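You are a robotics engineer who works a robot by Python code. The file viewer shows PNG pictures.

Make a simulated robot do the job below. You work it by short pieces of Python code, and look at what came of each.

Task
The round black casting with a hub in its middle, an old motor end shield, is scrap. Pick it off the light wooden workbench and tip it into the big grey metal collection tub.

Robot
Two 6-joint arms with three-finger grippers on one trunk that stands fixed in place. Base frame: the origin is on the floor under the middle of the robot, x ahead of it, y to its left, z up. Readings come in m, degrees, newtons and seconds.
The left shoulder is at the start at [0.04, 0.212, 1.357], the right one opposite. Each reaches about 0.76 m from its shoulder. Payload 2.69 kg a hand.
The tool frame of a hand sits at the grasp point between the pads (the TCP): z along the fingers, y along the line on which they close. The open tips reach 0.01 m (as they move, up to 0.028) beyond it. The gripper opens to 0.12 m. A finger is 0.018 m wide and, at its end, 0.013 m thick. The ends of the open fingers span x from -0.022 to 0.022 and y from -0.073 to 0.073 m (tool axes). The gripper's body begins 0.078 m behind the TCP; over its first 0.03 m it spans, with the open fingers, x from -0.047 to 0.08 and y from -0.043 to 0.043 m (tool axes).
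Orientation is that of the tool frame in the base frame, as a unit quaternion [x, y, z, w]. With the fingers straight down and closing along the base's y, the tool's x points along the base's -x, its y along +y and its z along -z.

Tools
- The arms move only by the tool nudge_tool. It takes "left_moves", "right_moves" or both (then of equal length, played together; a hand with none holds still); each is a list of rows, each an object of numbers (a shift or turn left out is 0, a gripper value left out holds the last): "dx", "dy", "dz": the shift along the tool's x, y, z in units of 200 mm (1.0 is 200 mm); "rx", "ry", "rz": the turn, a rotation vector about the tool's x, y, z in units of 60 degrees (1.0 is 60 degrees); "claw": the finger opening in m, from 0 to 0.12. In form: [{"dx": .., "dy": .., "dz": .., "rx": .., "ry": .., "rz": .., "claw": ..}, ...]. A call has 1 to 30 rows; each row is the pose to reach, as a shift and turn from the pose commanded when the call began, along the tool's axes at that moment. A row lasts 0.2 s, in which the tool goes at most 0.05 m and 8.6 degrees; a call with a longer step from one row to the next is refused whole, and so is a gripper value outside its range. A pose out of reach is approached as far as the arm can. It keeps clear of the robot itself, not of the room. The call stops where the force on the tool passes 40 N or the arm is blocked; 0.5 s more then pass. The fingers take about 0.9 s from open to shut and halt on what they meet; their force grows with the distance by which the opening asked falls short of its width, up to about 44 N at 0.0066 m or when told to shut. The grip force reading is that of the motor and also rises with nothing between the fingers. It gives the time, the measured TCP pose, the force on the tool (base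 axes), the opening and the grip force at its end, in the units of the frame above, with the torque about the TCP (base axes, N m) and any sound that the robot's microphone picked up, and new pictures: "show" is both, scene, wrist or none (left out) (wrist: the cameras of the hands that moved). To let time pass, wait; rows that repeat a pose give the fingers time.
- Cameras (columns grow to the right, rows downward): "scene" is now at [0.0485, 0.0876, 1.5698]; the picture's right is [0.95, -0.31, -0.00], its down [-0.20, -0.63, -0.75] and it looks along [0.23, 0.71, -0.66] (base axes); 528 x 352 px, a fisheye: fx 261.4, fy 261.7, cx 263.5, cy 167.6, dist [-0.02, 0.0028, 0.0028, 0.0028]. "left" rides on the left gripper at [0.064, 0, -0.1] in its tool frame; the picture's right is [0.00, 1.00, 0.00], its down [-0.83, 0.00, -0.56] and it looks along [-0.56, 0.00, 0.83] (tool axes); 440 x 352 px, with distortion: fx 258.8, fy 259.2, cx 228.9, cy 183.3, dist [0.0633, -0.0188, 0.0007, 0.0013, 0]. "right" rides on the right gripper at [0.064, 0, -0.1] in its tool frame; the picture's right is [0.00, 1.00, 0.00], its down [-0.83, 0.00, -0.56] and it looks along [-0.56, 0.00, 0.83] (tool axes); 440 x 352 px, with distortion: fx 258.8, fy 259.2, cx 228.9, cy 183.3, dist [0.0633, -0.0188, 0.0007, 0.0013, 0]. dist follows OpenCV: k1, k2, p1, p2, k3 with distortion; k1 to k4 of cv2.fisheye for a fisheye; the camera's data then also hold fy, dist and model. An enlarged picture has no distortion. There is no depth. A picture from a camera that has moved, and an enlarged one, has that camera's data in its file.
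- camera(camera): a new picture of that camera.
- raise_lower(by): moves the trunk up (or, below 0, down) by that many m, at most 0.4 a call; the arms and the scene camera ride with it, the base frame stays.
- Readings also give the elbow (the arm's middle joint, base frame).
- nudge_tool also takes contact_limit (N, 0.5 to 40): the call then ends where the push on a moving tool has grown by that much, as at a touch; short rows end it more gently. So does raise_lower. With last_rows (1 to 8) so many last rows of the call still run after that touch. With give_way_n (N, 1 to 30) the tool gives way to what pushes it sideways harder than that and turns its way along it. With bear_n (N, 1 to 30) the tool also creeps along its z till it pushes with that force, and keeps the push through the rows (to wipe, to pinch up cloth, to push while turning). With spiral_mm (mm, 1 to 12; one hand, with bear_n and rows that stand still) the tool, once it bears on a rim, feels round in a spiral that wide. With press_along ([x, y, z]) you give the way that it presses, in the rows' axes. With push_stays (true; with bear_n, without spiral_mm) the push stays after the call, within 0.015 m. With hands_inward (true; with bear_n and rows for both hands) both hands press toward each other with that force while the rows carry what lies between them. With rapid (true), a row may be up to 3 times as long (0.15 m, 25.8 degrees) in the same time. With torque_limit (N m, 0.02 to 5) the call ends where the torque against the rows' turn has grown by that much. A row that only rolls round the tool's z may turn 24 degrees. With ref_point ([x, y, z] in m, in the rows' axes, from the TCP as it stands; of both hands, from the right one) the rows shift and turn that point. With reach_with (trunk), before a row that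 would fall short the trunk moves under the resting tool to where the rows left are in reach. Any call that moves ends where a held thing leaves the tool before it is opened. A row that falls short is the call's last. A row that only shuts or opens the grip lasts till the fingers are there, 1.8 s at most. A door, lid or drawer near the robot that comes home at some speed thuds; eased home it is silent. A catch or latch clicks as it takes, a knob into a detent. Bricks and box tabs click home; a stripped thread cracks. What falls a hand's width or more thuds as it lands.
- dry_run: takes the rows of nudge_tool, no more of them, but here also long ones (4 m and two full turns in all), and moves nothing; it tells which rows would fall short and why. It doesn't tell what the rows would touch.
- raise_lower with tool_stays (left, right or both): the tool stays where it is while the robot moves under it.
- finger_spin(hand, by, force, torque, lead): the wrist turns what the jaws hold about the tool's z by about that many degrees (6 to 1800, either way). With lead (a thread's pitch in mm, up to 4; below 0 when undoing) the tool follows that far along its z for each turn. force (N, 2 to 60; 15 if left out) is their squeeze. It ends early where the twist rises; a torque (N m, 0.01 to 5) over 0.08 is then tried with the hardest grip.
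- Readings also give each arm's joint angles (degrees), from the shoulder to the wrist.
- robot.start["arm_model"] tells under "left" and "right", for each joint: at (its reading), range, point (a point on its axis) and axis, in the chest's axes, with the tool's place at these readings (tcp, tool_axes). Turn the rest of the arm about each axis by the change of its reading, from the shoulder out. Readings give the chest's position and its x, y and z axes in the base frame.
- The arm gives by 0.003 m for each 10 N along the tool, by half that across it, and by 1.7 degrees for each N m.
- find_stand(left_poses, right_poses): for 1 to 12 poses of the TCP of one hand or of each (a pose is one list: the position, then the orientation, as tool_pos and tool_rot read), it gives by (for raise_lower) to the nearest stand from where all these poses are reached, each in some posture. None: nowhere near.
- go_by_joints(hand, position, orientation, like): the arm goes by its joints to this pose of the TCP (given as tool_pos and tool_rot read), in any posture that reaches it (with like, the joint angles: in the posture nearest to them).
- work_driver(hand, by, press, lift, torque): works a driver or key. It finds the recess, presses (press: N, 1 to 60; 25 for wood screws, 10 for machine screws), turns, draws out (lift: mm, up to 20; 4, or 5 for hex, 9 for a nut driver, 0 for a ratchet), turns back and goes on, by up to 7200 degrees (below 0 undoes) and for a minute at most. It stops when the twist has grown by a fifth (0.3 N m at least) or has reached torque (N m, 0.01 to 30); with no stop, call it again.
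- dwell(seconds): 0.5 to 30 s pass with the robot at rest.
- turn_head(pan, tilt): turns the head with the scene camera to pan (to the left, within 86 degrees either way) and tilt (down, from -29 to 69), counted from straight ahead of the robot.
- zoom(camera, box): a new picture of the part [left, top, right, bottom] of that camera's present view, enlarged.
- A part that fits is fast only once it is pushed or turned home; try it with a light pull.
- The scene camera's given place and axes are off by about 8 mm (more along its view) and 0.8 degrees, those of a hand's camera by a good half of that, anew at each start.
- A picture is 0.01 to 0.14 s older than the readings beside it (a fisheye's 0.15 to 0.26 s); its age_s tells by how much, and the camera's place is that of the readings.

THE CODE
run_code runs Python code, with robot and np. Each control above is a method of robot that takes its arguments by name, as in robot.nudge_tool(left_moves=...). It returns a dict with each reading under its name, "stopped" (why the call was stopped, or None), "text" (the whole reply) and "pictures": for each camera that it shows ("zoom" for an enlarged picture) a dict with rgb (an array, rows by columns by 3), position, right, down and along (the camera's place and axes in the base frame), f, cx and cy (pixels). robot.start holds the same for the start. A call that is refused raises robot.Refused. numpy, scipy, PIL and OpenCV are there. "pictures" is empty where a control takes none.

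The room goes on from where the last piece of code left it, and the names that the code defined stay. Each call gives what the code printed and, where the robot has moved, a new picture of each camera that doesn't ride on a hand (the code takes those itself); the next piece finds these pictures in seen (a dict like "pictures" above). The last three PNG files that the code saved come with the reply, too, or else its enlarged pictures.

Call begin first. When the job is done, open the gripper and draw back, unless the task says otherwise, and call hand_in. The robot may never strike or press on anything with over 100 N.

Request:
begin()

```text
The code runs in /workdir/runs/start0.
time: 0.0
left_tool_pos: [0.2484, 0.3782, 1.3504]
left_tool_rot: [0.0, 1.0, 0.0, -0.001]
left_wrist_force: [-0.4, -0.4, 0.1]
left_wrist_torque: [0.02, -0.02, -0.02]
left_finger_gap: 0.1203
left_grasp_force: 0.2
left_joint angles: [15.5, 132.2, 0.0, 113.7, 134.4, -89.2, 17.3]
left_elbow: [0.0153, 0.4296, 1.5525]
right_tool_pos: [0.5522, -0.2124, 1.1371]
right_tool_rot: [-0.001, 1.0, 0.0, -0.001]
right_wrist_force: [0.2, -0.8, 0.3]
right_wrist_torque: [-0.02, 0.04, 0.0]
right_finger_gap: 0.12
right_grasp_force: 0.1
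right_joint angles: [69.6, 0.0, 0.0, 45.5, -0.1, -115.2, -0.1]
right_elbow: [0.3234, -0.2145, 1.2795]
trunk travel left (down, up): [-0.483, 0.014]
chest position: [0.0008, 0.0007, 1.3566]
chest axes: [[1.0, 0.0, -0.0002], [0.0, 1.0, -0.0002], [0.0002, 0.0002, 1.0]]
head pan, tilt: [72.1, 41.5]
at 0 s; pictures: scene
```

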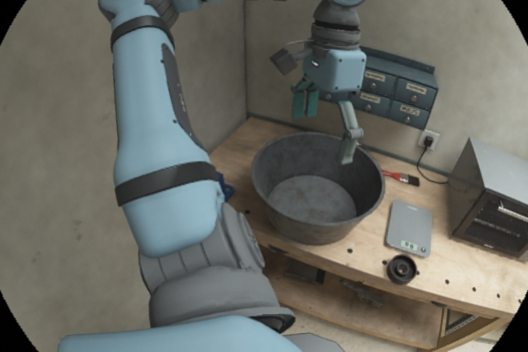

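```python
print(robot.start.keys())
print(robot.start['arm_model'])
from PIL import Image
def save(p,name,s=1):
    im=Image.fromarray(p['rgb'])
    if s!=1: im=im.resize((int(im.width*s),int(im.height*s)),Image.LANCZOS)
    im.save(name)
p=robot.start['pictures']['scene']
print({k:v for k,v in p.items() if k!='rgb'})
r=robot.zoom(camera='scene',box=[360,220,450,310])
print({k:v for k,v in r['pictures']['zoom'].items() if k!='rgb'})
save(r['pictures']['zoom'],'z1.png')
r=robot.camera(camera='left')
save(r['pictures']['left'],'l.png',2)
print({k:v for k,v in r['pictures']['left'].items() if k!='rgb'})
r=robot.camera(camera='right')
save(r['pictures']['right'],'r.png',2)
```

```text
dict_keys(['stopped', 'text', 'time', 'left_tool_pos', 'left_tool_rot', 'left_wrist_force', 'left_wrist_torque', 'left_finger_gap', 'left_grasp_force', 'left_joint angles', 'left_elbow', 'right_tool_pos', 'right_tool_rot', 'right_wrist_force', 'right_wrist_torque', 'right_finger_gap', 'right_grasp_force', 'right_joint angles', 'right_elbow', 'trunk travel left (down, up)', 'chest position', 'chest axes', 'head pan, tilt', 'pictures', 'arm_model'])
{'left': {'at': [15.54, 132.16, 0.0, 113.71, 134.43, -89.15, 17.34], 'range': [[-66.0, 170.0], [-23.0, 147.0], [0.0, 0.0], [2.0, 144.0], [-164.0, 164.0], [-115.0, 115.0], [-172.0, 172.0]], 'point': [[0.0398, 0.1472, 0.0001], [0.0398, 0.2119, 0.0001], [0.024, 0.277, 0.057], [0.0137, 0.4291, 0.1972], [0.0929, 0.4251, 0.2155], [0.2479, 0.3767, 0.2131], [0.2479, 0.3767, 0.1581]], 'axis': [[0.0, -1.0, -0.0002], [0.9634, 0.0, 0.2681], [0.0, 0.0, 0.0], [0.1987, 0.6714, -0.714], [-0.9544, 0.2981, 0.0146], [-0.2981, -0.9545, -0.0001], [-0.0002, 0.0, 1.0]], 'slides': [False, False, False, False, False, False, False], 'tcp': [0.2479, 0.3767, -0.0073], 'tool_axes':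 [[-1.0, 0.0, -0.0002], [0.0, 1.0, 0.0], [0.0002, 0.0, -1.0]]}, 'right': {'at': [69.6, -0.01, 0.0, 45.52, -0.05, -115.17, -0.08], 'range': [[-66.0, 170.0], [-23.0, 147.0], [0.0, 0.0], [2.0, 144.0], [-164.0, 164.0], [-115.0, 115.0], [-172.0, 172.0]], 'point': [[0.0398, -0.1476, 0.0001], [0.0398, -0.2123, 0.0001], [0.1222, -0.2122, -0.0306], [0.3242, -0.2122, -0.0761], [0.4052, -0.2122, -0.0687], [0.5522, -0.2122, 0.0003], [0.5522, -0.2122, -0.0547]], 'axis': [[0.0, -1.0, -0.0002], [-0.3484, 0.0001, -0.9373], [0.0, 0.0, 0.0], [0.0002, -1.0, -0.0002], [0.9053, 0.0001, 0.4247], [-0.0002, -1.0, 0.0006], [-0.0006, -0.0006, -1.0]], 'slides': [False, False, False, False, False, False, False], 'tcp': [0.5521, -0.2123, -0.2201], 'tool_axes': [[-1.0, -0.0012, 0.0006], [-0.0012, 1.0, -0.0006], [-0.0006, -0.0006, -1.0]]}}
{'position': array([0.0485, 0.0876, 1.5698]), 'right': array([ 9.515e-01, -3.076e-01, -1.000e-04]), 'down': array([-0.2038, -0.6302, -0.7492]), 'along': array([ 0.2303,  0.7129, -0.6624]), 'f': 261.4, 'cx': 263.5, 'cy': 167.6, 'fy': 261.7, 'dist': array([-0.02  ,  0.0028,  0.0028,  0.0028]), 'model': 'fisheye', 'age_s': 0.207}
{'position': array([0.0485, 0.0876, 1.5698]), 'right': array([ 9.515e-01, -3.076e-01, -1.000e-04]), 'down': array([-0.2038, -0.6302, -0.7492]), 'along': array([ 0.2303,  0.7129, -0.6624]), 'f': 845.7, 'cx': -333.7, 'cy': -155.1, 'age_s': 0.207}
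{'position': array([0.1844, 0.3771, 1.4497]), 'right': array([4.7e-03, 1.0e+00, 4.0e-04]), 'down': array([ 0.831 , -0.0042,  0.5562]), 'along': array([ 0.5562, -0.0023, -0.831 ]), 'f': 258.8, 'cx': 228.9, 'cy': 183.3, 'fy': 259.2, 'dist': array([ 0.0633, -0.0188,  0.0007,  0.0013,  0.    ]), 'model': 'radial', 'age_s': 0.027}
at 0 s; pictures: z1.png, l.png, r.png
```

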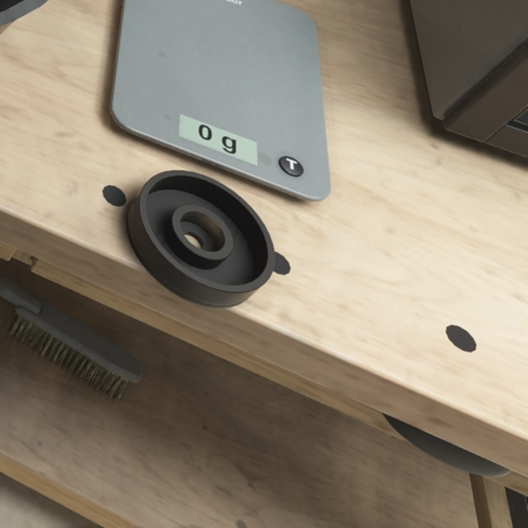

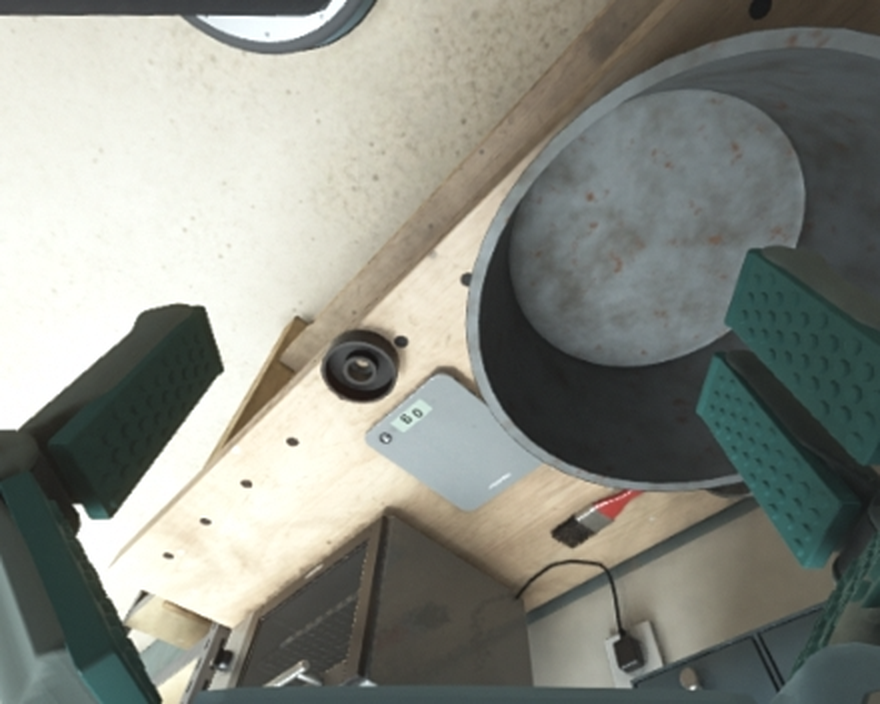

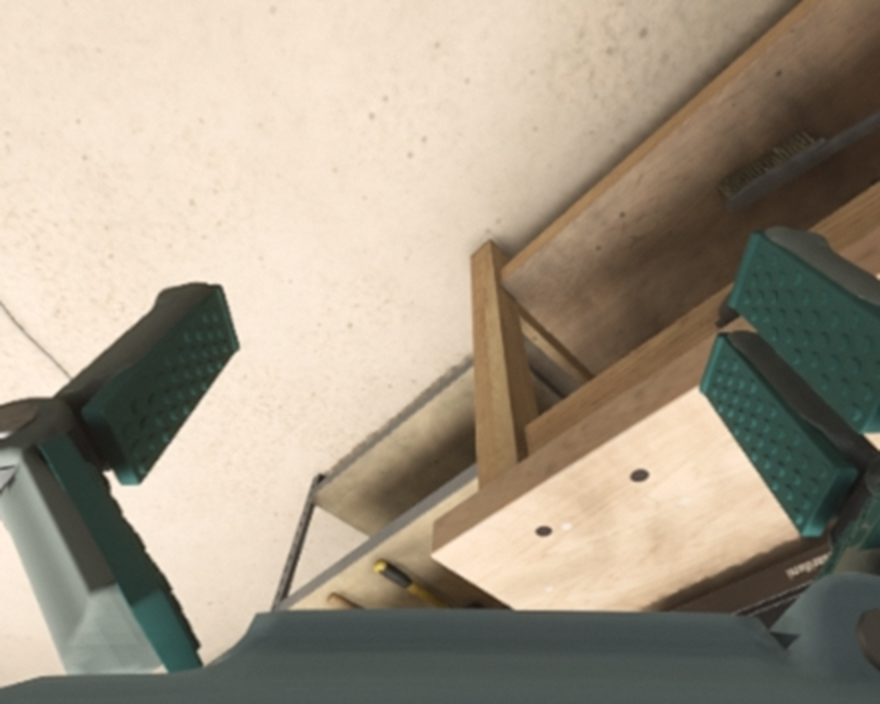

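```python
import cv2
from scipy.spatial.transform import Rotation as Rot
def ray(p,u,v):
    f=p['f']; fy=p.get('fy',f)
    K=np.array([[f,0,p['cx']],[0,fy,p['cy']],[0,0,1.]])
    pt=np.array([[[u,v]]],float)
    m=p.get('model')
    if m=='fisheye': x,y=cv2.fisheye.undistortPoints(pt,K,np.array(p['dist'],float))[0,0]
    elif m: x,y=cv2.undistortPoints(pt,K,np.array(p['dist'],float))[0,0]
    else: x,y=(u-p['cx'])/f,(v-p['cy'])/fy
    d=x*np.array(p['right'])+y*np.array(p['down'])+np.array(p['along'])
    return np.array(p['position']),d/np.linalg.norm(d)
def proj(p,P):
    P=np.atleast_2d(P)-p['position']
    c=np.stack([P@p['right'],P@p['down'],P@p['along']],1)
    f=p['f']; fy=p.get('fy',f)
    K=np.array([[f,0,p['cx']],[0,fy,p['cy']],[0,0,1.]])
    m=p.get('model')
    if m=='fisheye': return cv2.fisheye.projectPoints(c.reshape(-1,1,3),np.zeros(3),np.zeros(3),K,np.array(p['dist'],float))[0].reshape(-1,2)
    return cv2.projectPoints(c.reshape(-1,1,3),np.zeros(3),np.zeros(3),K,np.array(p['dist'],float) if m else np.zeros(5))[0].reshape(-1,2)
def tri(rays):
    A=np.zeros((3,3));b=np.zeros(3)
    for o,d in rays:
        M=np.eye(3)-np.outer(d,d);A+=M;b+=M@o
    P=np.linalg.solve(A,b)
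    return P,[np.linalg.norm(np.cross(P-o,d)) for o,d in rays]
def onz(p,u,v,z):
    o,d=ray(p,u,v); return o+d*(z-o[2])/d[2]
zs=robot.zoom(camera='scene',box=[360,220,450,310])['pictures']['zoom']
zl=robot.zoom(camera='left',box=[140,145,240,245])['pictures']['zoom']
L0=robot.camera(camera='left')['pictures']['left']
S0=robot.camera(camera='scene')['pictures']['scene']
save(zl,'zl.png');save(S0,'s.png',2)
print(zl['rgb'].shape)
```

```text
(351, 440, 3)
at 0 s; pictures: zl.png, s.png
```

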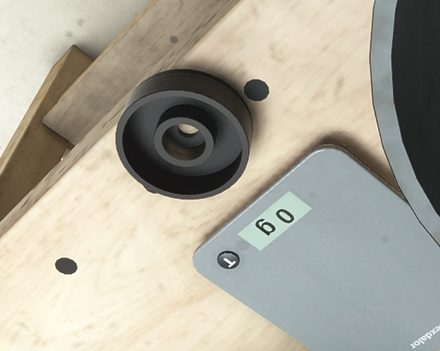

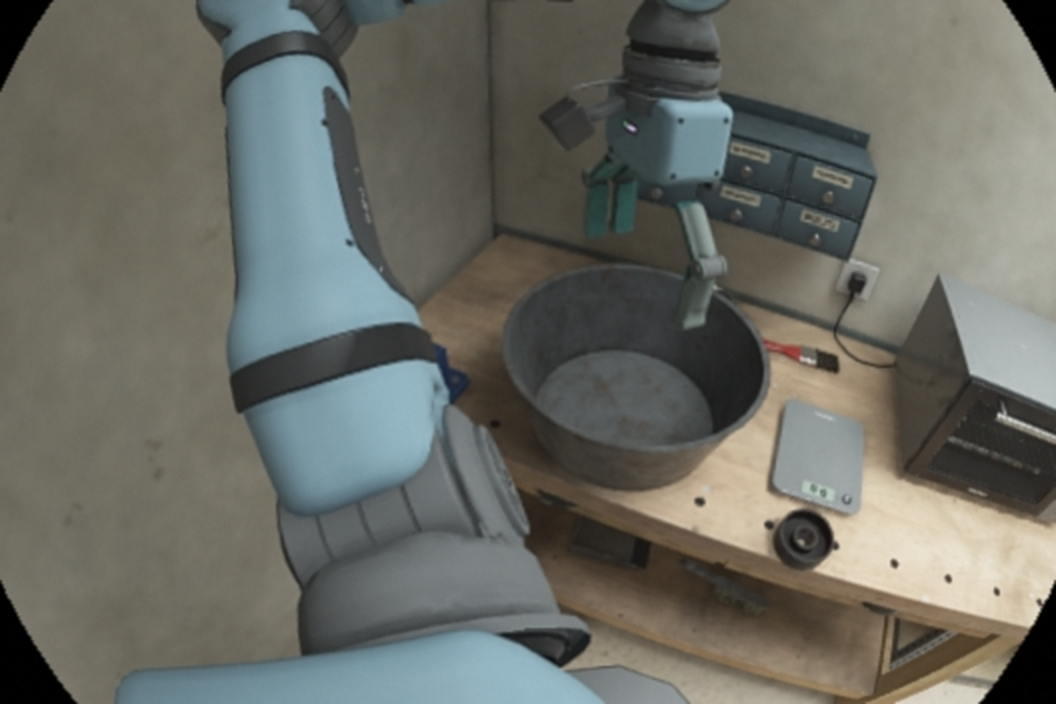

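```python
for n,a,b in [('hole1',(114,195),(257,90)),('hole3',(461,338),(66,266)),('T',(291,165),(228,260)),('hubtop',(202,232),(184,140)),('rimc',(206,230),(182,145))]:
    print(n,tri([ray(zs,*a),ray(zl,*b)]))
print('hole0',tri([ray(S0,350,251),ray(L0,233,139.5)]))
```

```text
hole1 (array([0.5358394 , 0.30123185, 0.85174675]), [np.float64(0.006484336196928652), np.float64(0.006484336196928623)])
hole3 (array([0.71134274, 0.12437528, 0.85407537]), [np.float64(0.006012907972155019), np.float64(0.006012907972155033)])
T (array([0.68369263, 0.26940875, 0.87751481]), [np.float64(0.006522016322023825), np.float64(0.006522016322023823)])
hubtop (array([0.56572645, 0.24611393, 0.87633826]), [np.float64(0.005671182543660464), np.float64(0.005671182543660437)])
rimc (array([0.56660457, 0.24530356, 0.88137283]), [np.float64(0.005870238348633113), np.float64(0.0058702383486333104)])
hole0 (array([0.44591873, 0.38760341, 0.85253163]), [np.float64(0.0066476301252264836), np.float64(0.006647630125226575)])
at 0 s; pictures: none, as the robot has not moved
```

```python
from scipy.optimize import least_squares
def fitcirc(obs,x0):
    def res(x):
        out=[]
        for p,pts in obs:
            for u,v in pts:
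                P=onz(p,u,v,x[2]); out.append(np.hypot(P[0]-x[0],P[1]-x[1])-x[3])
        return out
    s=least_squares(res,x0); return s.x,np.round(s.fun,4)
print([onz(zl,u,v,0.88) for u,v in [(116,140),(249,150),(182,91),(183,199)]])
tubL=[(467,305),(480,250),(520,176),(600,100),(700,48),(800,28),(487,400),(560,468),(680,491)]
tubS=[(503,345),(530,292),(610,264),(700,283),(770,370),(735,428),(650,454),(560,426)]
print(fitcirc([(L0,np.array(tubL)/2),(S0,np.array(tubS)/2)],[0.4,0.55,1.0,0.2]))
botL=[(510,250),(560,140),(690,90),(805,200),(625,365),(540,325)]
botS=[(538,400),(560,365),(615,349),(680,372),(712,425)]
print(fitcirc([(L0,np.array(botL)/2),(S0,np.array(botS)/2)],[0.4,0.55,0.86,0.2]))
```

```text
[array([0.56980245, 0.19430559, 0.88      ]), array([0.57948415, 0.29402582, 0.88      ]), array([0.52695263, 0.24889257, 0.88      ]), array([0.6262638 , 0.23865787, 0.88      ])]
(array([0.41084942, 0.60342042, 1.02772462, 0.21719921]), array([ 0.0019,  0.0002, -0.0009, -0.0033, -0.0042, -0.0038,  0.0032,
        0.0069,  0.0131,  0.0062,  0.002 , -0.002 , -0.0108, -0.0088,
       -0.0084,  0.0039,  0.0048]))
(array([0.40623183, 0.60353329, 0.85760404, 0.16240841]), array([ 0.0028,  0.0012, -0.0069,  0.0008,  0.0105,  0.0007,  0.0018,
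        0.0041,  0.0002, -0.0101, -0.005 ]))
at 0 s; pictures: none, as the robot has not moved
```

```python
def Rdown(yaw):
    return Rot.from_euler('z',yaw,degrees=True)*Rot.from_quat([0,1,0,0])
def pose(p,R): return list(map(float,p))+list(map(float,R.as_quat()))
for yaw in (45,0,90):
  for nm,ps in [('grasp',[(0.57,0.245,0.865)]),('above',[(0.57,0.245,1.1)]),('tub',[(0.39,0.57,0.88)]),('tubabove',[(0.39,0.57,1.1)]),('all',[(0.57,0.245,0.865),(0.57,0.245,1.1),(0.39,0.57,0.88),(0.39,0.57,1.1)])]:
    r=robot.find_stand(left_poses=[pose(p,Rdown(yaw)) for p in ps])
    print(yaw,nm,r['text'])
```

```text
45 grasp by: None
45 above by: None
45 tub by: -0.2
45 tubabove by: 0.0
45 all by: None
0 grasp by: None
0 above by: None
0 tub by: -0.2
0 tubabove by: 0.0
0 all by: None
90 grasp by: None
90 above by: None
90 tub by: -0.2
90 tubabove by: 0.0
90 all by: None
at 0 s; pictures: scene
```

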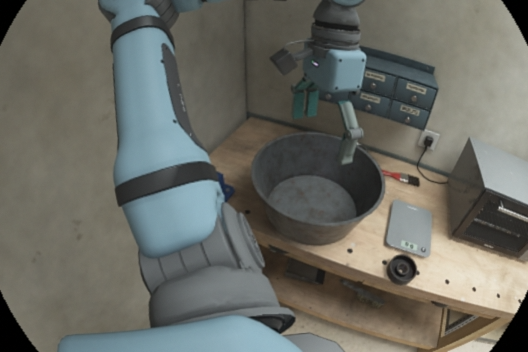

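```python
r=robot.turn_head(pan=0,tilt=50)
save(r['pictures']['scene'],'s0.png',2)
r=robot.turn_head(pan=35,tilt=45)
S1=r['pictures']['scene']
save(S1,'s1.png',2)
```

```text
at 3 s; pictures: scene, s0.png, s1.png
```

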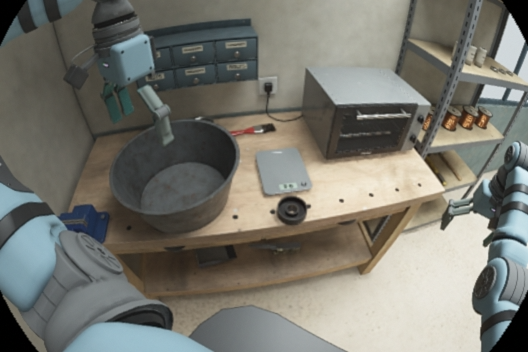

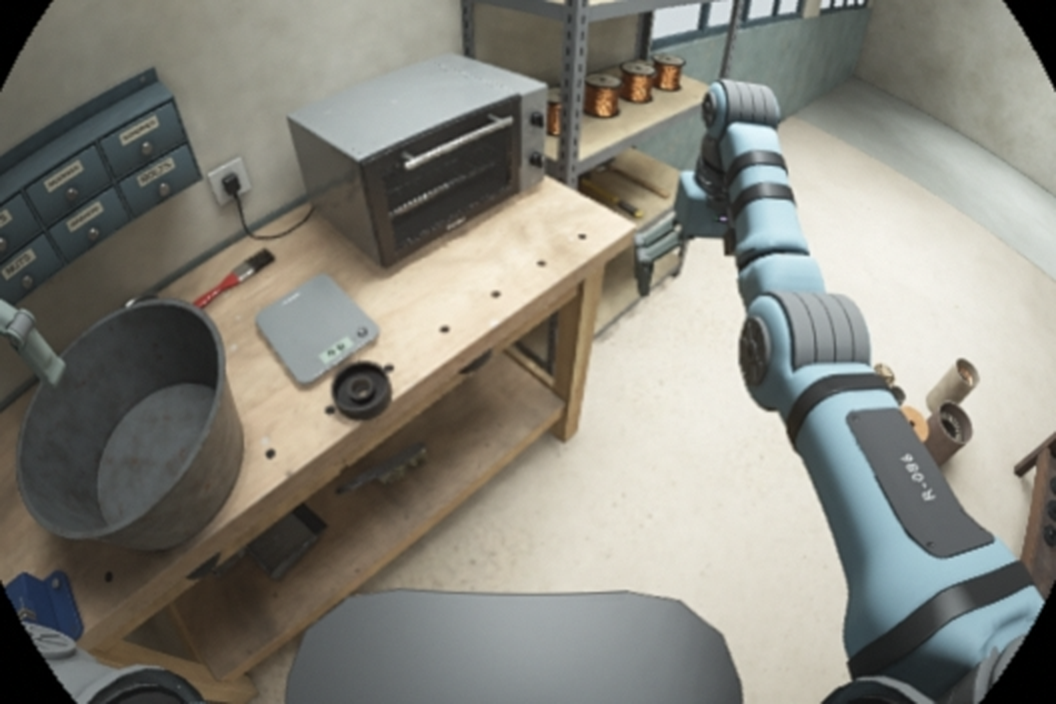

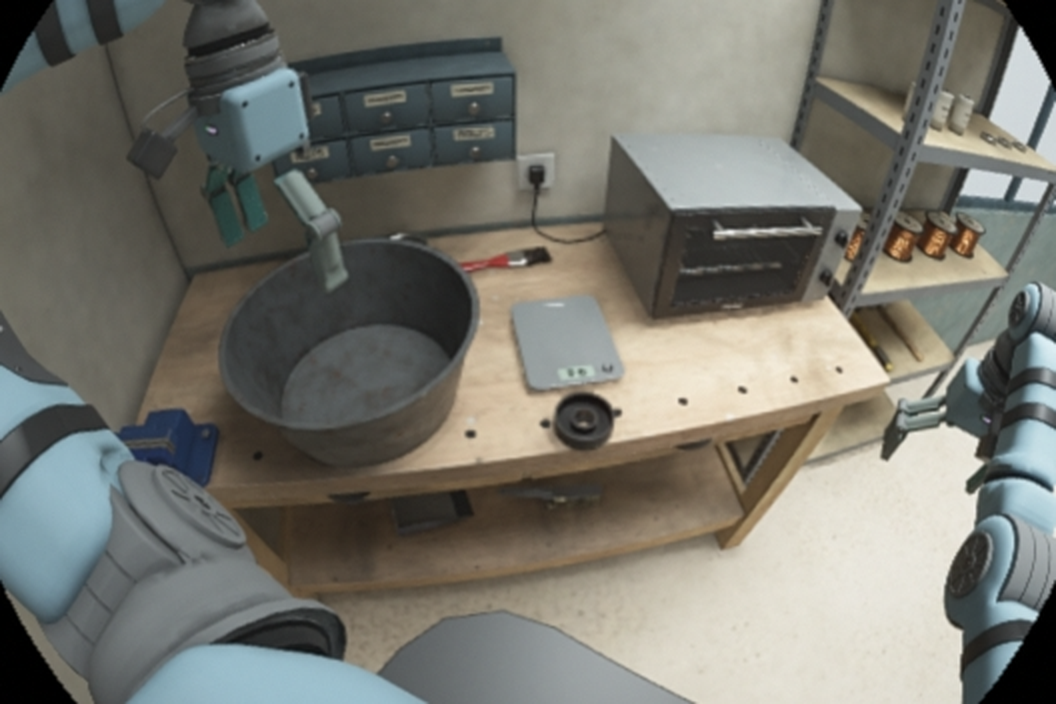

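```python
def Rt(yaw,tilt):
    # tilt>0: fingers lean forward (along yaw direction), about the closing axis
    return Rot.from_euler('z',yaw,degrees=True)*Rot.from_euler('y',-tilt,degrees=True)*Rot.from_quat([0,1,0,0])
print(Rt(45,20).as_matrix().round(2))
for yaw in (20,35,45):
  for tilt in (5,10,15,20,25):
    out=[]
    for ps in [[(0.57,0.245,0.865)],[(0.57,0.245,0.865),(0.55,0.235,0.96)],[(0.57,0.245,0.865),(0.52,0.25,1.1)]]:
        r=robot.find_stand(left_poses=[pose(p,Rt(yaw,tilt)) for p in ps])
        out.append(r['text'])
    print(yaw,tilt,out)
print([onz(zl,u,v,0.875).round(3) for u,v in [(325,145),(195,258)]])
```

```text
[[-0.66 -0.71  0.24]
 [-0.66  0.71  0.24]
 [-0.34 -0.   -0.94]]
20 5 ['by: None', 'by: None', 'by: None']
20 10 ['by: -0.3', 'by: None', 'by: None']
20 15 ['by: -0.3', 'by: None', 'by: None']
20 20 ['by: -0.3', 'by: -0.1', 'by: None']
20 25 ['by: -0.3', 'by: -0.1', 'by: None']
35 5 ['by: None', 'by: None', 'by: None']
35 10 ['by: -0.3', 'by: None', 'by: None']
35 15 ['by: -0.3', 'by: None', 'by: None']
35 20 ['by: -0.3', 'by: -0.1', 'by: None']
35 25 ['by: -0.3', 'by: -0.2', 'by: None']
45 5 ['by: None', 'by: None', 'by: None']
45 10 ['by: -0.3', 'by: None', 'by: None']
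45 15 ['by: -0.3', 'by: None', 'by: None']
45 20 ['by: -0.3', 'by: None', 'by: None']
45 25 ['by: -0.3', 'by: -0.2', 'by: None']
[array([0.579, 0.352, 0.875]), array([0.692, 0.241, 0.875])]
at 3 s; pictures: scene
```

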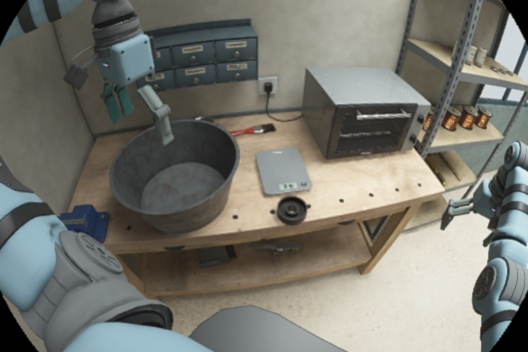

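```python
AM=robot.start['arm_model']['left']
at=np.array(AM['at']);rng=np.array(AM['range']);pts=np.array(AM['point']);axs=np.array(AM['axis'])
idx=[0,1,3,4,5,6]
R0=np.array(AM['tool_axes']).T
def fk(q,h=1.3566):
    R=np.eye(3);t=np.zeros(3);P=[]
    for i in range(7):
        P.append(R@pts[i]+t+[0.0008,0.0007,h])
        if i==2: continue
        a=axs[i]/np.linalg.norm(axs[i])
        Ri=Rot.from_rotvec(a*np.radians(q[i]-at[i])).as_matrix()
        t=R@(pts[i]-Ri@pts[i])+t;R=R@Ri
    return R@np.array(AM['tcp'])+t+[0.0008,0.0007,h],R@R0,np.array(P)
def ik(p,R,q0,h):
    def res(x):
        q=np.zeros(7);q[idx]=x
        pp,RR,_=fk(q,h)
        return np.r_[(pp-p)*5,Rot.from_matrix(RR@R.as_matrix().T).as_rotvec()]
    x0=np.clip(np.array(q0)[idx],rng[idx,0]+.01,rng[idx,1]-.01)
    s=least_squares(res,x0,bounds=(rng[idx,0],rng[idx,1]))
    q=np.zeros(7);q[idx]=s.x
    return q,np.linalg.norm(s.fun)
rs=np.random.RandomState(0)
def allik(p,R,h,n=14):
    sols=[]
    for k in range(n):
        q,e=ik(np.array(p),R,at if k==0 else rng[:,0]+rs.rand(7)*(rng[:,1]-rng[:,0]),h)
        if e<2e-3 and not any(np.abs(q-s).max()<3 for s in sols): sols.append(q)
    return sols
for dh in (-0.1,-0.2,-0.3):
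  for tilt in (12,20):
    for p in [(0.57,0.245,0.865),(0.54,0.22,0.95)]:
        print(dh,tilt,p,[(s.round(0).tolist(),fk(s,1.3566+dh)[2][3].round(2).tolist()) for s in allik(p,Rt(35,tilt),1.3566+dh)])
```

```text
-0.1 12 (0.57, 0.245, 0.865) [([54.0, 1.0, 0.0, 37.0, -6.0, -81.0, 35.0], [0.29, 0.22, 1.11])]
-0.1 12 (0.54, 0.22, 0.95) [([48.0, -3.0, 0.0, 69.0, -9.0, -107.0, 33.0], [0.28, 0.2, 1.08])]
-0.1 20 (0.57, 0.245, 0.865) [([45.0, -1.0, 0.0, 52.0, -13.0, -81.0, 36.0], [0.27, 0.21, 1.07])]
-0.1 20 (0.54, 0.22, 0.95) [([43.0, -6.0, 0.0, 78.0, -17.0, -104.0, 32.0], [0.26, 0.18, 1.06]), ([43.0, -6.0, 0.0, 78.0, 163.0, 104.0, -148.0], [0.26, 0.18, 1.06])]
-0.2 12 (0.57, 0.245, 0.865) [([56.0, 1.0, 0.0, 55.0, -6.0, -102.0, 33.0], [0.3, 0.22, 1.02])]
-0.2 12 (0.54, 0.22, 0.95) []
-0.2 20 (0.57, 0.245, 0.865) [([50.0, -2.0, 0.0, 67.0, -13.0, -100.0, 32.0], [0.28, 0.2, 0.99])]
-0.2 20 (0.54, 0.22, 0.95) []
-0.3 12 (0.57, 0.245, 0.865) [([67.0, 1.0, 0.0, 58.0, -7.0, -115.0, 31.0], [0.32, 0.22, 0.97])]
-0.3 12 (0.54, 0.22, 0.95) []
-0.3 20 (0.57, 0.245, 0.865) [([61.0, -2.0, 0.0, 70.0, -14.0, -114.0, 29.0], [0.31, 0.2, 0.94])]
-0.3 20 (0.54, 0.22, 0.95) []
at 3 s; pictures: none, as the robot has not moved
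```

```python
for dh in (0,-0.1,-0.15):
  for p,yaw,tilt in [((0.40,0.58,0.88),45,0),((0.38,0.56,0.88),45,12),((0.38,0.56,1.10),45,12),((0.38,0.56,1.10),45,30),((0.5,0.3,1.1),45,12),((0.5,0.3,1.1),45,30),((0.57,0.245,0.865),40,15),((0.54,0.22,1.0),40,15)]:
        print(dh,p,yaw,tilt,[(s.round(0).tolist(),fk(s,1.3566+dh)[2][3].round(2).tolist()) for s in allik(p,Rt(yaw,tilt),1.3566+dh) if s[5]<0])
```

```text
0 (0.4, 0.58, 0.88) 45 0 []
0 (0.38, 0.56, 0.88) 45 12 [([23.0, 41.0, 0.0, 46.0, 34.0, -67.0, 18.0], [0.15, 0.41, 1.16])]
0 (0.38, 0.56, 1.1) 45 12 [([25.0, 62.0, 0.0, 81.0, 51.0, -101.0, 35.0], [0.13, 0.47, 1.24]), ([-41.0, 118.0, 0.0, 81.0, 114.0, -44.0, 42.0], [0.15, 0.47, 1.44])]
0 (0.38, 0.56, 1.1) 45 30 [([-6.0, 82.0, 0.0, 102.0, 55.0, -70.0, 63.0], [0.06, 0.5, 1.32])]
0 (0.5, 0.3, 1.1) 45 12 []
0 (0.5, 0.3, 1.1) 45 30 [([36.0, 2.0, 0.0, 100.0, -20.0, -113.0, 32.0], [0.24, 0.22, 1.14])]
0 (0.57, 0.245, 0.865) 40 15 []
0 (0.54, 0.22, 1.0) 40 15 [([43.0, -4.0, 0.0, 65.0, -13.0, -97.0, 40.0], [0.26, 0.19, 1.16])]
-0.1 (0.4, 0.58, 0.88) 45 0 []
-0.1 (0.38, 0.56, 0.88) 45 12 [([18.0, 52.0, 0.0, 70.0, 43.0, -85.0, 29.0], [0.12, 0.44, 1.09])]
-0.1 (0.38, 0.56, 1.1) 45 12 [([-23.0, 119.0, 0.0, 80.0, 114.0, -62.0, 39.0], [0.12, 0.47, 1.38])]
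-0.1 (0.38, 0.56, 1.1) 45 30 []
-0.1 (0.5, 0.3, 1.1) 45 12 []
-0.1 (0.5, 0.3, 1.1) 45 30 []
-0.1 (0.57, 0.245, 0.865) 40 15 [([51.0, -1.0, 0.0, 41.0, -10.0, -81.0, 41.0], [0.29, 0.21, 1.09])]
-0.1 (0.54, 0.22, 1.0) 40 15 [([51.0, -4.0, 0.0, 74.0, -14.0, -114.0, 36.0], [0.29, 0.19, 1.1])]
-0.15 (0.4, 0.58, 0.88) 45 0 [([52.0, 47.0, 0.0, 34.0, 27.0, -95.0, 8.0], [0.22, 0.43, 1.1])]
-0.15 (0.38, 0.56, 0.88) 45 12 [([19.0, 57.0, 0.0, 76.0, 47.0, -91.0, 33.0], [0.12, 0.46, 1.06])]
-0.15 (0.38, 0.56, 1.1) 45 12 [([-19.0, 123.0, 0.0, 77.0, 119.0, -68.0, 36.0], [0.12, 0.46, 1.35])]
-0.15 (0.38, 0.56, 1.1) 45 30 [([5.0, 103.0, 0.0, 101.0, 78.0, -76.0, 58.0], [0.06, 0.5, 1.27]), ([31.0, 77.0, 0.0, 101.0, 58.0, -104.0, 47.0], [0.1, 0.5, 1.16])]
-0.15 (0.5, 0.3, 1.1) 45 12 []
-0.15 (0.5, 0.3, 1.1) 45 30 []
-0.15 (0.57, 0.245, 0.865) 40 15 [([52.0, -1.0, 0.0, 52.0, -10.0, -92.0, 39.0], [0.29, 0.21, 1.05])]
-0.15 (0.54, 0.22, 1.0) 40 15 []
at 3 s; pictures: none, as the robot has not moved
```

```python
for p,yaw,tilt in [((0.55,0.22,1.12),40,28),((0.56,0.23,1.10),40,25),((0.57,0.24,1.12),40,25)]:
    sols=[s for s in allik(p,Rt(yaw,tilt),1.3566) if s[5]<0]
    print(p,[s.round(0) for s in sols])
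q1=[s for s in allik((0.56,0.23,1.10),Rt(40,25),1.3566) if s[5]<0][0]
for t in np.linspace(0,1,11):
    q=at+(q1-at)*t
    pp,RR,P=fk(q); print(round(t,1),pp.round(3),RR[:,2].round(2),'elbow',P[3].round(2),'wrist',P[5].round(2))
```

```text
(0.55, 0.22, 1.12) [array([  47.,  -10.,    0.,   83.,  -28., -108.,   32.])]
(0.56, 0.23, 1.1) [array([  49.,   -7.,    0.,   76.,  -22., -105.,   34.])]
(0.57, 0.24, 1.12) [array([  53.,   -5.,    0.,   73.,  -21., -106.,   34.])]
0.0 [0.249 0.377 1.349] [ 0.  0. -1.] elbow [0.01 0.43 1.55] wrist [0.25 0.38 1.57]
0.1 [0.285 0.426 1.33 ] [ 0.15  0.02 -0.99] elbow [0.02 0.47 1.5 ] wrist [0.25 0.42 1.55]
0.2 [0.324 0.467 1.304] [ 0.28  0.04 -0.96] elbow [0.04 0.5  1.43] wrist [0.26 0.46 1.52]
0.3 [0.363 0.496 1.27 ] [ 0.38  0.07 -0.92] elbow [0.06 0.51 1.37] wrist [0.28 0.48 1.47]
0.4 [0.403 0.51  1.231] [ 0.44  0.1  -0.89] elbow [0.1  0.5  1.31] wrist [0.31 0.49 1.43]
0.5 [0.442 0.507 1.19 ] [ 0.46  0.12 -0.88] elbow [0.14 0.47 1.26] wrist [0.34 0.48 1.38]
0.6 [0.479 0.483 1.149] [ 0.46  0.15 -0.88] elbow [0.17 0.43 1.22] wrist [0.38 0.45 1.34]
0.7 [0.512 0.441 1.116] [ 0.43  0.17 -0.89] elbow [0.21 0.38 1.19] wrist [0.42 0.4  1.31]
0.8 [0.538 0.381 1.094] [ 0.39  0.2  -0.9 ] elbow [0.24 0.32 1.17] wrist [0.45 0.34 1.29]
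0.9 [0.555 0.309 1.088] [ 0.35  0.23 -0.91] elbow [0.27 0.25 1.17] wrist [0.48 0.26 1.29]
1.0 [0.56 0.23 1.1 ] [ 0.32  0.27 -0.91] elbow [0.28 0.18 1.18] wrist [0.49 0.17 1.3 ]
at 3 s; pictures: none, as the robot has not moved
```

```python
tp=(0.57,0.23,1.15);tR=Rt(40,30)
q1=[s for s in allik(tp,tR,1.3566) if s[5]<0][0]
print(q1.round(0), min(fk(at+(q1-at)*t)[0][2] for t in np.linspace(0,1,21)))
st=robot.go_by_joints(hand='left',position=list(tp),orientation=tR.as_quat().tolist(),like=q1.tolist())
print(st['text'])
L1=robot.camera(camera='left')['pictures']['left'];save(L1,'l.png',2)
```

```text
[  53.   -8.    0.   78.  -27. -107.   32.] 1.1277885730209403
time: 7.0
left_tool_pos: [0.5702, 0.2294, 1.1501]
left_tool_rot: [-0.329, 0.908, 0.088, 0.243]
left_wrist_force: [0.5, 0.2, -0.7]
left_wrist_torque: [0.03, 0.02, -0.01]
left_finger_gap: 0.1203
left_grasp_force: 0.1
left_joint angles: [52.7, -8.2, 0.0, 78.3, -27.1, -106.8, 31.9]
left_elbow: [0.2902, 0.1724, 1.2059]
right_tool_pos: [0.5525, -0.2122, 1.1369]
right_tool_rot: [-0.001, 1.0, 0.0, -0.001]
right_wrist_force: [0.1, -1.0, -0.4]
right_wrist_torque: [-0.02, 0.0, 0.01]
right_finger_gap: 0.12
right_grasp_force: 0.0
right_joint angles: [69.4, 0.0, 0.0, 45.3, -0.1, -114.8, -0.1]
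right_elbow: [0.323, -0.2114, 1.281]
trunk travel left (down, up): [-0.483, 0.014]
chest position: [-0.0003, 0.0, 1.3586]
chest axes: [[1.0, 0.0, -0.0003], [0.0, 1.0, -0.0001], [0.0003, 0.0001, 1.0]]
head pan, tilt: [35.0, 45.0]
at 7 s; pictures: scene, l.png
```

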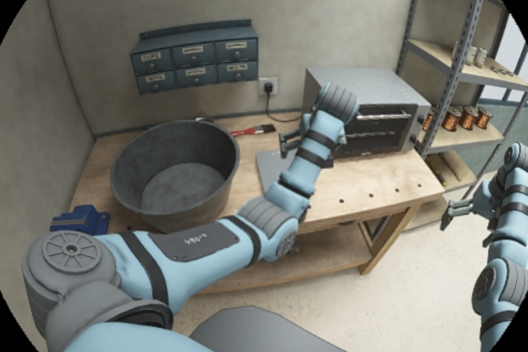

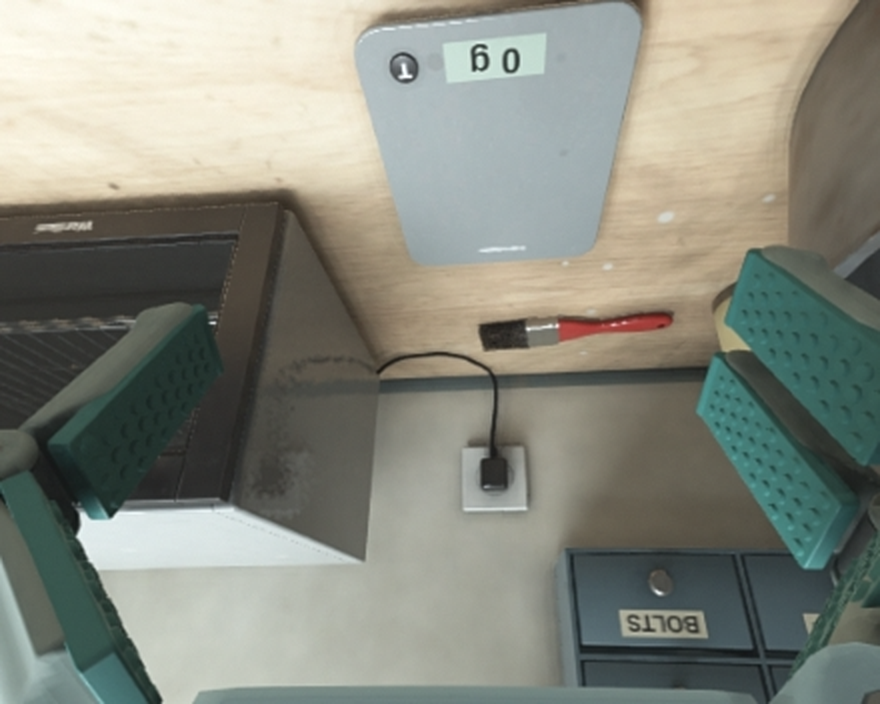

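```python
def cur(): return np.array(st['left_tool_pos']),Rot.from_quat(st['left_tool_rot'])
def rows_to(p,R,step=0.02,astep=4,claw=None,hold=0):
    p0,Rc=cur()
    d=Rc.inv().apply(np.array(p)-p0); rv=np.degrees((Rc.inv()*R).as_rotvec())
    n=int(max(1,np.ceil(np.linalg.norm(d)/step),np.ceil(np.linalg.norm(rv)/astep)))
    n=min(n,30-hold)
    rows=[]
    for i in list(range(1,n+1))+[n]*hold:
        t=i/n
        r=dict(zip(['dx','dy','dz','rx','ry','rz'],map(float,np.r_[d*t/0.2,rv*t/60])))
        if claw is not None: r['claw']=claw
        rows.append(r)
    return rows
def brief(s):
    print('stopped',s['stopped'],'| pos',s['left_tool_pos'],'F',s['left_wrist_force'],'T',s['left_wrist_torque'],'gap',s['left_finger_gap'],'grip',s['left_grasp_force'],'q',s['left_joint angles'],'elbow',s['left_elbow'],'chest',s['chest position'])
    extra=[l for l in s['text'].split('\n') if not l.startswith(('left_','right_','chest','trunk','head','time'))]
    if extra: print(extra)
def move(p,R,step=0.02,astep=4,claw=None,hold=0,**kw):
    global st
    st=robot.nudge_tool(left_moves=rows_to(p,R,step,astep,claw,hold),**kw)
    brief(st); return st
def look(name='l.png'):
    p=robot.camera(camera='left')['pictures']['left'];save(p,name,2);return p
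print(robot.dry_run(left_moves=rows_to((0.535,0.215,1.0),Rt(42,15)))['text'])
move((0.535,0.215,1.0),Rt(42,15))
L2=look()
```

```text
every row is in reach
stopped None | pos [0.5355, 0.2164, 0.9996] F [-1.2, 1.0, -0.3] T [0.01, 0.01, -0.01] gap 0.1203 grip 0.0 q [42.3, -4.7, 0.0, 66.5, -14.1, -97.8, 41.8] elbow [0.2589, 0.1886, 1.1627] chest [-0.0002, 0.0, 1.3586]
["left joints allow a turn about the tool's z of: [210.0, -130.0]"]
at 9 s; pictures: scene, l.png
```

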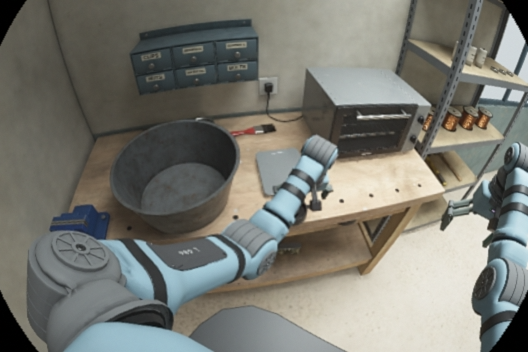

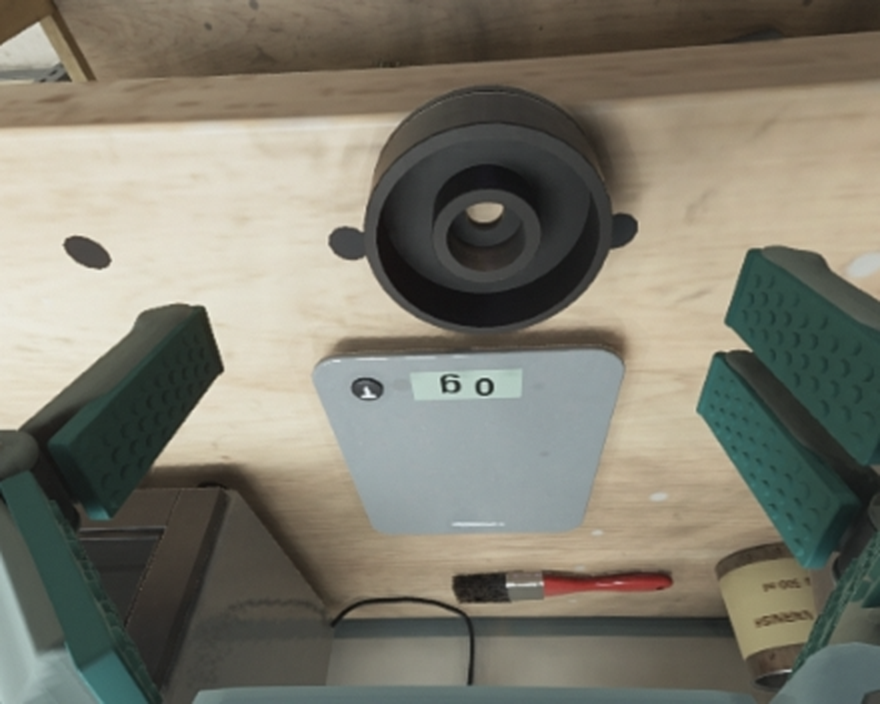

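```python
for n,a,b in [('hole1',(257,90),(620/2,230/2)),('hole3',(66,266),(87/2,252/2)),('T',(228,260),(367/2,389/2)),('hubtop',(184,140),(486/2,235/2))]:
    print(n,tri([ray(zl,*a),ray(L2,*b)]))
print('T',tri([ray(zl,228,260),ray(L2,367/2,389/2),ray(L1,404/2,68/2)]))
print('T',tri([ray(L2,367/2,389/2),ray(L1,404/2,68/2)]))
z2=robot.zoom(camera='left',box=[160,30,330,175])['pictures']['zoom'];save(z2,'z2.png',2)
save(zl,'zl.png',2)
```

```text
hole1 (array([0.52375203, 0.30299663, 0.88022521]), [np.float64(0.0022581983307086374), np.float64(0.0022581983307086335)])
hole3 (array([0.7081914 , 0.12785504, 0.86641413]), [np.float64(0.0001234806129042766), np.float64(0.00012348061290428427)])
T (array([0.67520597, 0.27211679, 0.89575   ]), [np.float64(0.0007746137301710924), np.float64(0.0007746137301710653)])
hubtop (array([0.55570719, 0.24980603, 0.8988248 ]), [np.float64(0.001369260994991617), np.float64(0.001369260994991624)])
T (array([0.67178137, 0.27154311, 0.8975447 ]), [np.float64(0.002319002999873512), np.float64(0.0007701232456293176), np.float64(0.002397487567315527)])
T (array([0.66656181, 0.26856323, 0.90222885]), [np.float64(0.0007185323937953404), np.float64(0.000718532393795276)])
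at 9 s; pictures: z2.png, zl.png
```

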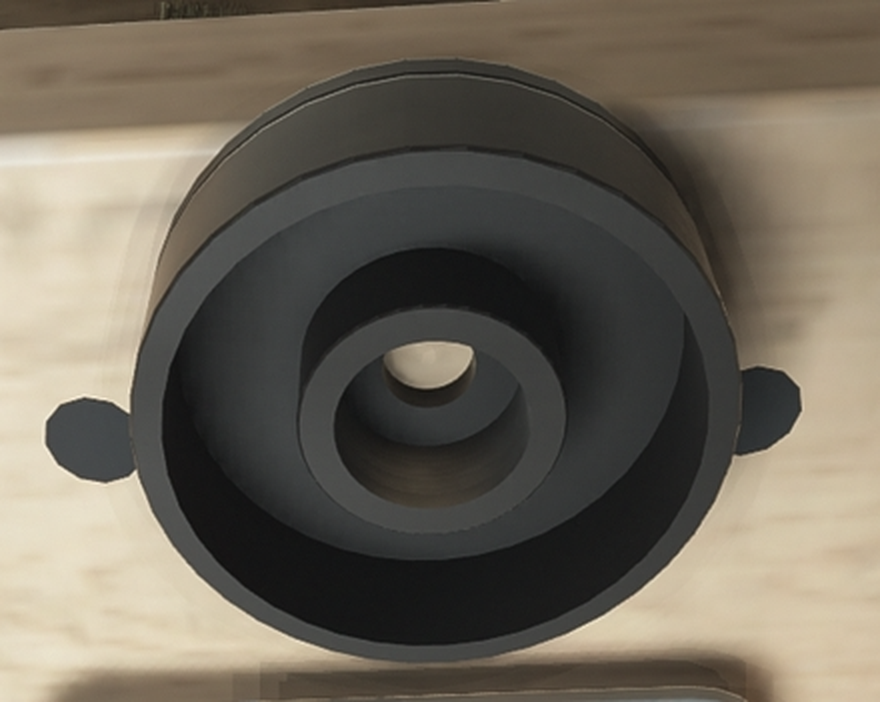

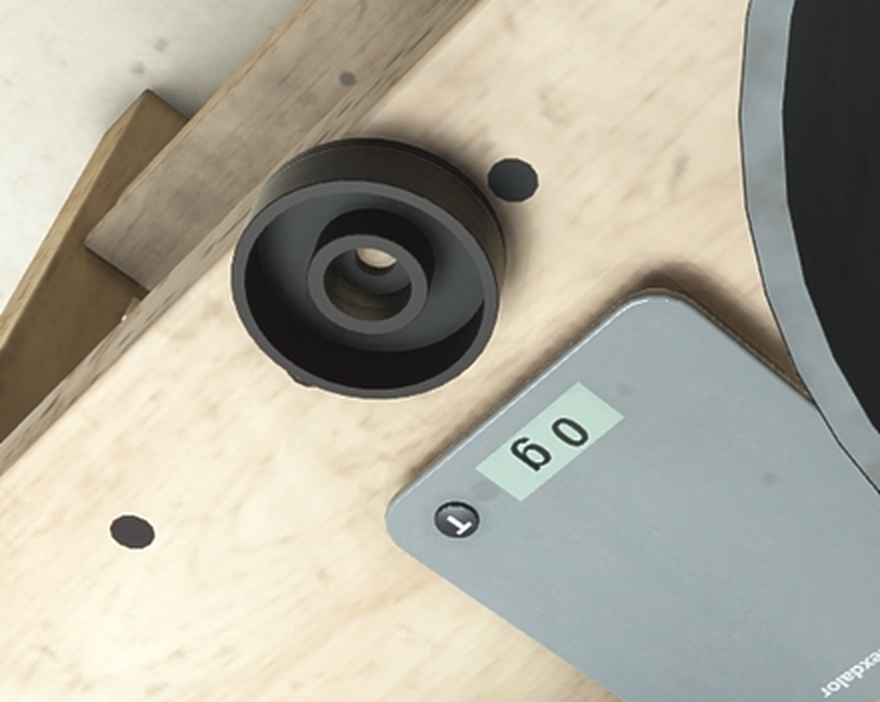

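```python
Rg=Rt(42,15)
yv=Rg.as_matrix()[:,1]
move(np.array([0.535,0.215,1.0])+0.08*yv,Rg)
L3=look()
z3=robot.zoom(camera='left',box=[60,30,230,175])['pictures']['zoom'];save(z3,'z3.png',2)
```

```text
stopped None | pos [0.4805, 0.2731, 1.0005] F [0.4, -0.3, -0.1] T [0.03, 0.02, 0.0] gap 0.1203 grip 0.1 q [31.3, 3.9, 0.0, 87.5, -6.8, -107.0, 37.7] elbow [0.2129, 0.2347, 1.1239] chest [-0.0002, -0.0002, 1.3586]
["left joints allow a turn about the tool's z of: [210.0, -130.0]"]
at 10 s; pictures: scene, l.png, z3.png
```

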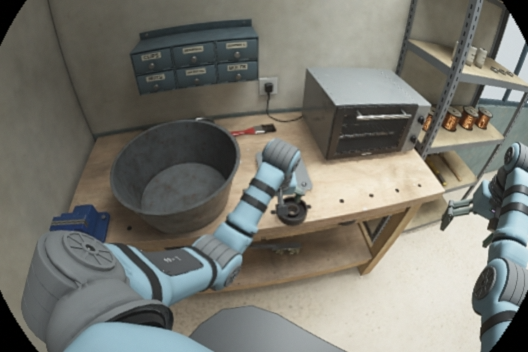

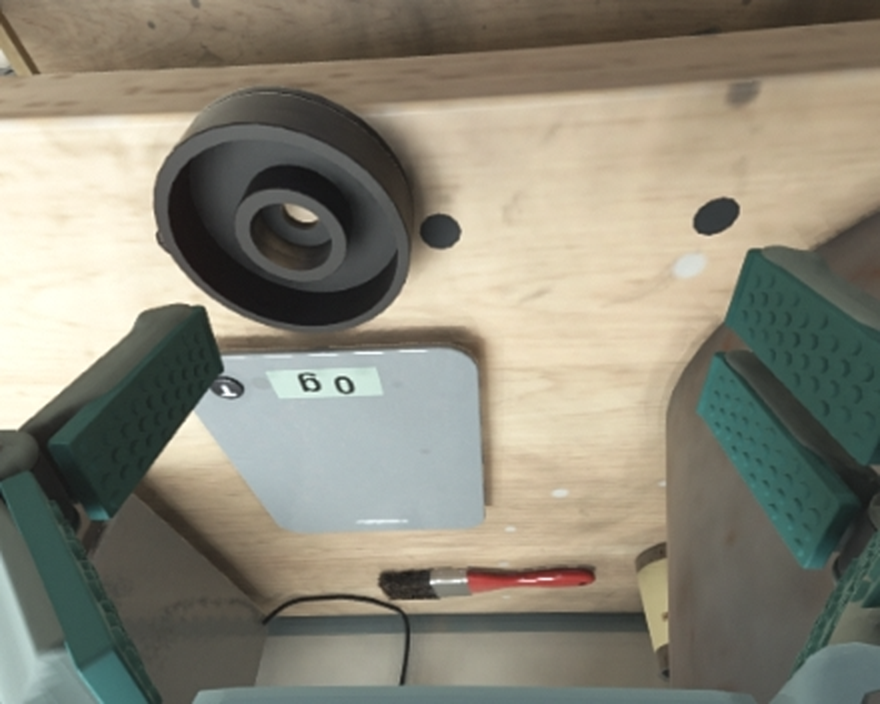

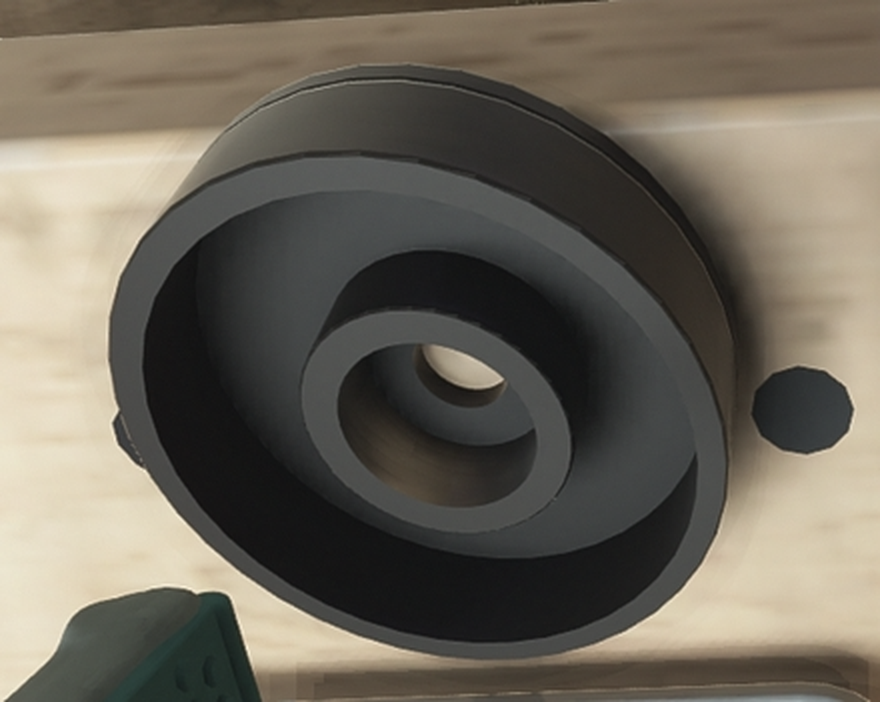

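```python
h=lambda a:np.array(a)/2
print('hole1',tri([ray(z2,*h((755,411))),ray(z3,*h((803,410)))]))
print('hole1',tri([ray(zl,*h((513,180))),ray(z3,*h((803,410)))]))
print('spot',tri([ray(L2,*h((867,265))),ray(L3,*h((689,265)))]))
print('spot2',tri([ray(L2,*h((658,497))),ray(L3,*h((560,492)))]))
print('T',tri([ray(L2,*h((367,389))),ray(L3,*h((227,388)))]))
rim2=[(131,420),(160,305),(250,205),(430,147),(600,190),(700,275),(742,385),(700,530),(570,635),(420,661),(250,610),(165,520)]
rim3=[(109,360),(135,252),(210,182),(360,152),(520,195),(660,305),(728,440),(700,570),(620,638),(500,658),(320,612),(180,510)]
print('rim',fitcirc([(z2,h(rim2)),(z3,h(rim3))],[0.56,0.25,0.9,0.05]))
rimL=[(232,275),(260,212),(350,181),(450,212),(499,300),(460,372),(370,398),(280,365)]
print('rim+L',fitcirc([(z2,h(rim2)),(z3,h(rim3)),(zl,h(rimL))],[0.56,0.25,0.9,0.05]))
```

```text
hole1 (array([0.52188853, 0.30046705, 0.88161336]), [np.float64(6.773917103549733e-05), np.float64(6.773917103543235e-05)])
hole1 (array([0.52605294, 0.30280406, 0.87727957]), [np.float64(0.0016819024560235003), np.float64(0.001681902456023157)])
spot (array([0.45834142, 0.40148574, 0.88136532]), [np.float64(0.0001610540133732867), np.float64(0.00016105401337324912)])
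spot2 (array([0.65216842, 0.54090915, 0.87695017]), [np.float64(0.00042812043560129493), np.float64(0.0004281204356015916)])
T (array([0.67320763, 0.27146691, 0.89656675]), [np.float64(3.328499513459685e-05), np.float64(3.328499513426532e-05)])
rim (array([0.553659  , 0.24909279, 0.90804254, 0.04836302]), array([ 0.0005,  0.0004,  0.0006,  0.0002, -0.001 , -0.0008, -0.    ,
        0.0006,  0.0011,  0.    , -0.0005, -0.0007,  0.0005,  0.0004,
        0.0005,  0.0003, -0.0003, -0.0009, -0.0002,  0.0003,  0.001 ,
       -0.0002, -0.0015, -0.0004]))
rim+L (array([0.55499569, 0.24964947, 0.90723523, 0.04842372]), array([ 0.0002,  0.0006,  0.0011,  0.0012,  0.0001,  0.0003,  0.0009,
        0.001 ,  0.0009, -0.0006, -0.0013, -0.0012,  0.0008,  0.001 ,
        0.0013,  0.0013,  0.0007, -0.0002,  0.0002,  0.0002,  0.0006,
       -0.0008, -0.0021, -0.0006, -0.0018, -0.0026, -0.0036, -0.0016,
        0.0006,  0.0013,  0.0018,  0.0004]))
at 10 s; pictures: none, as the robot has not moved
```

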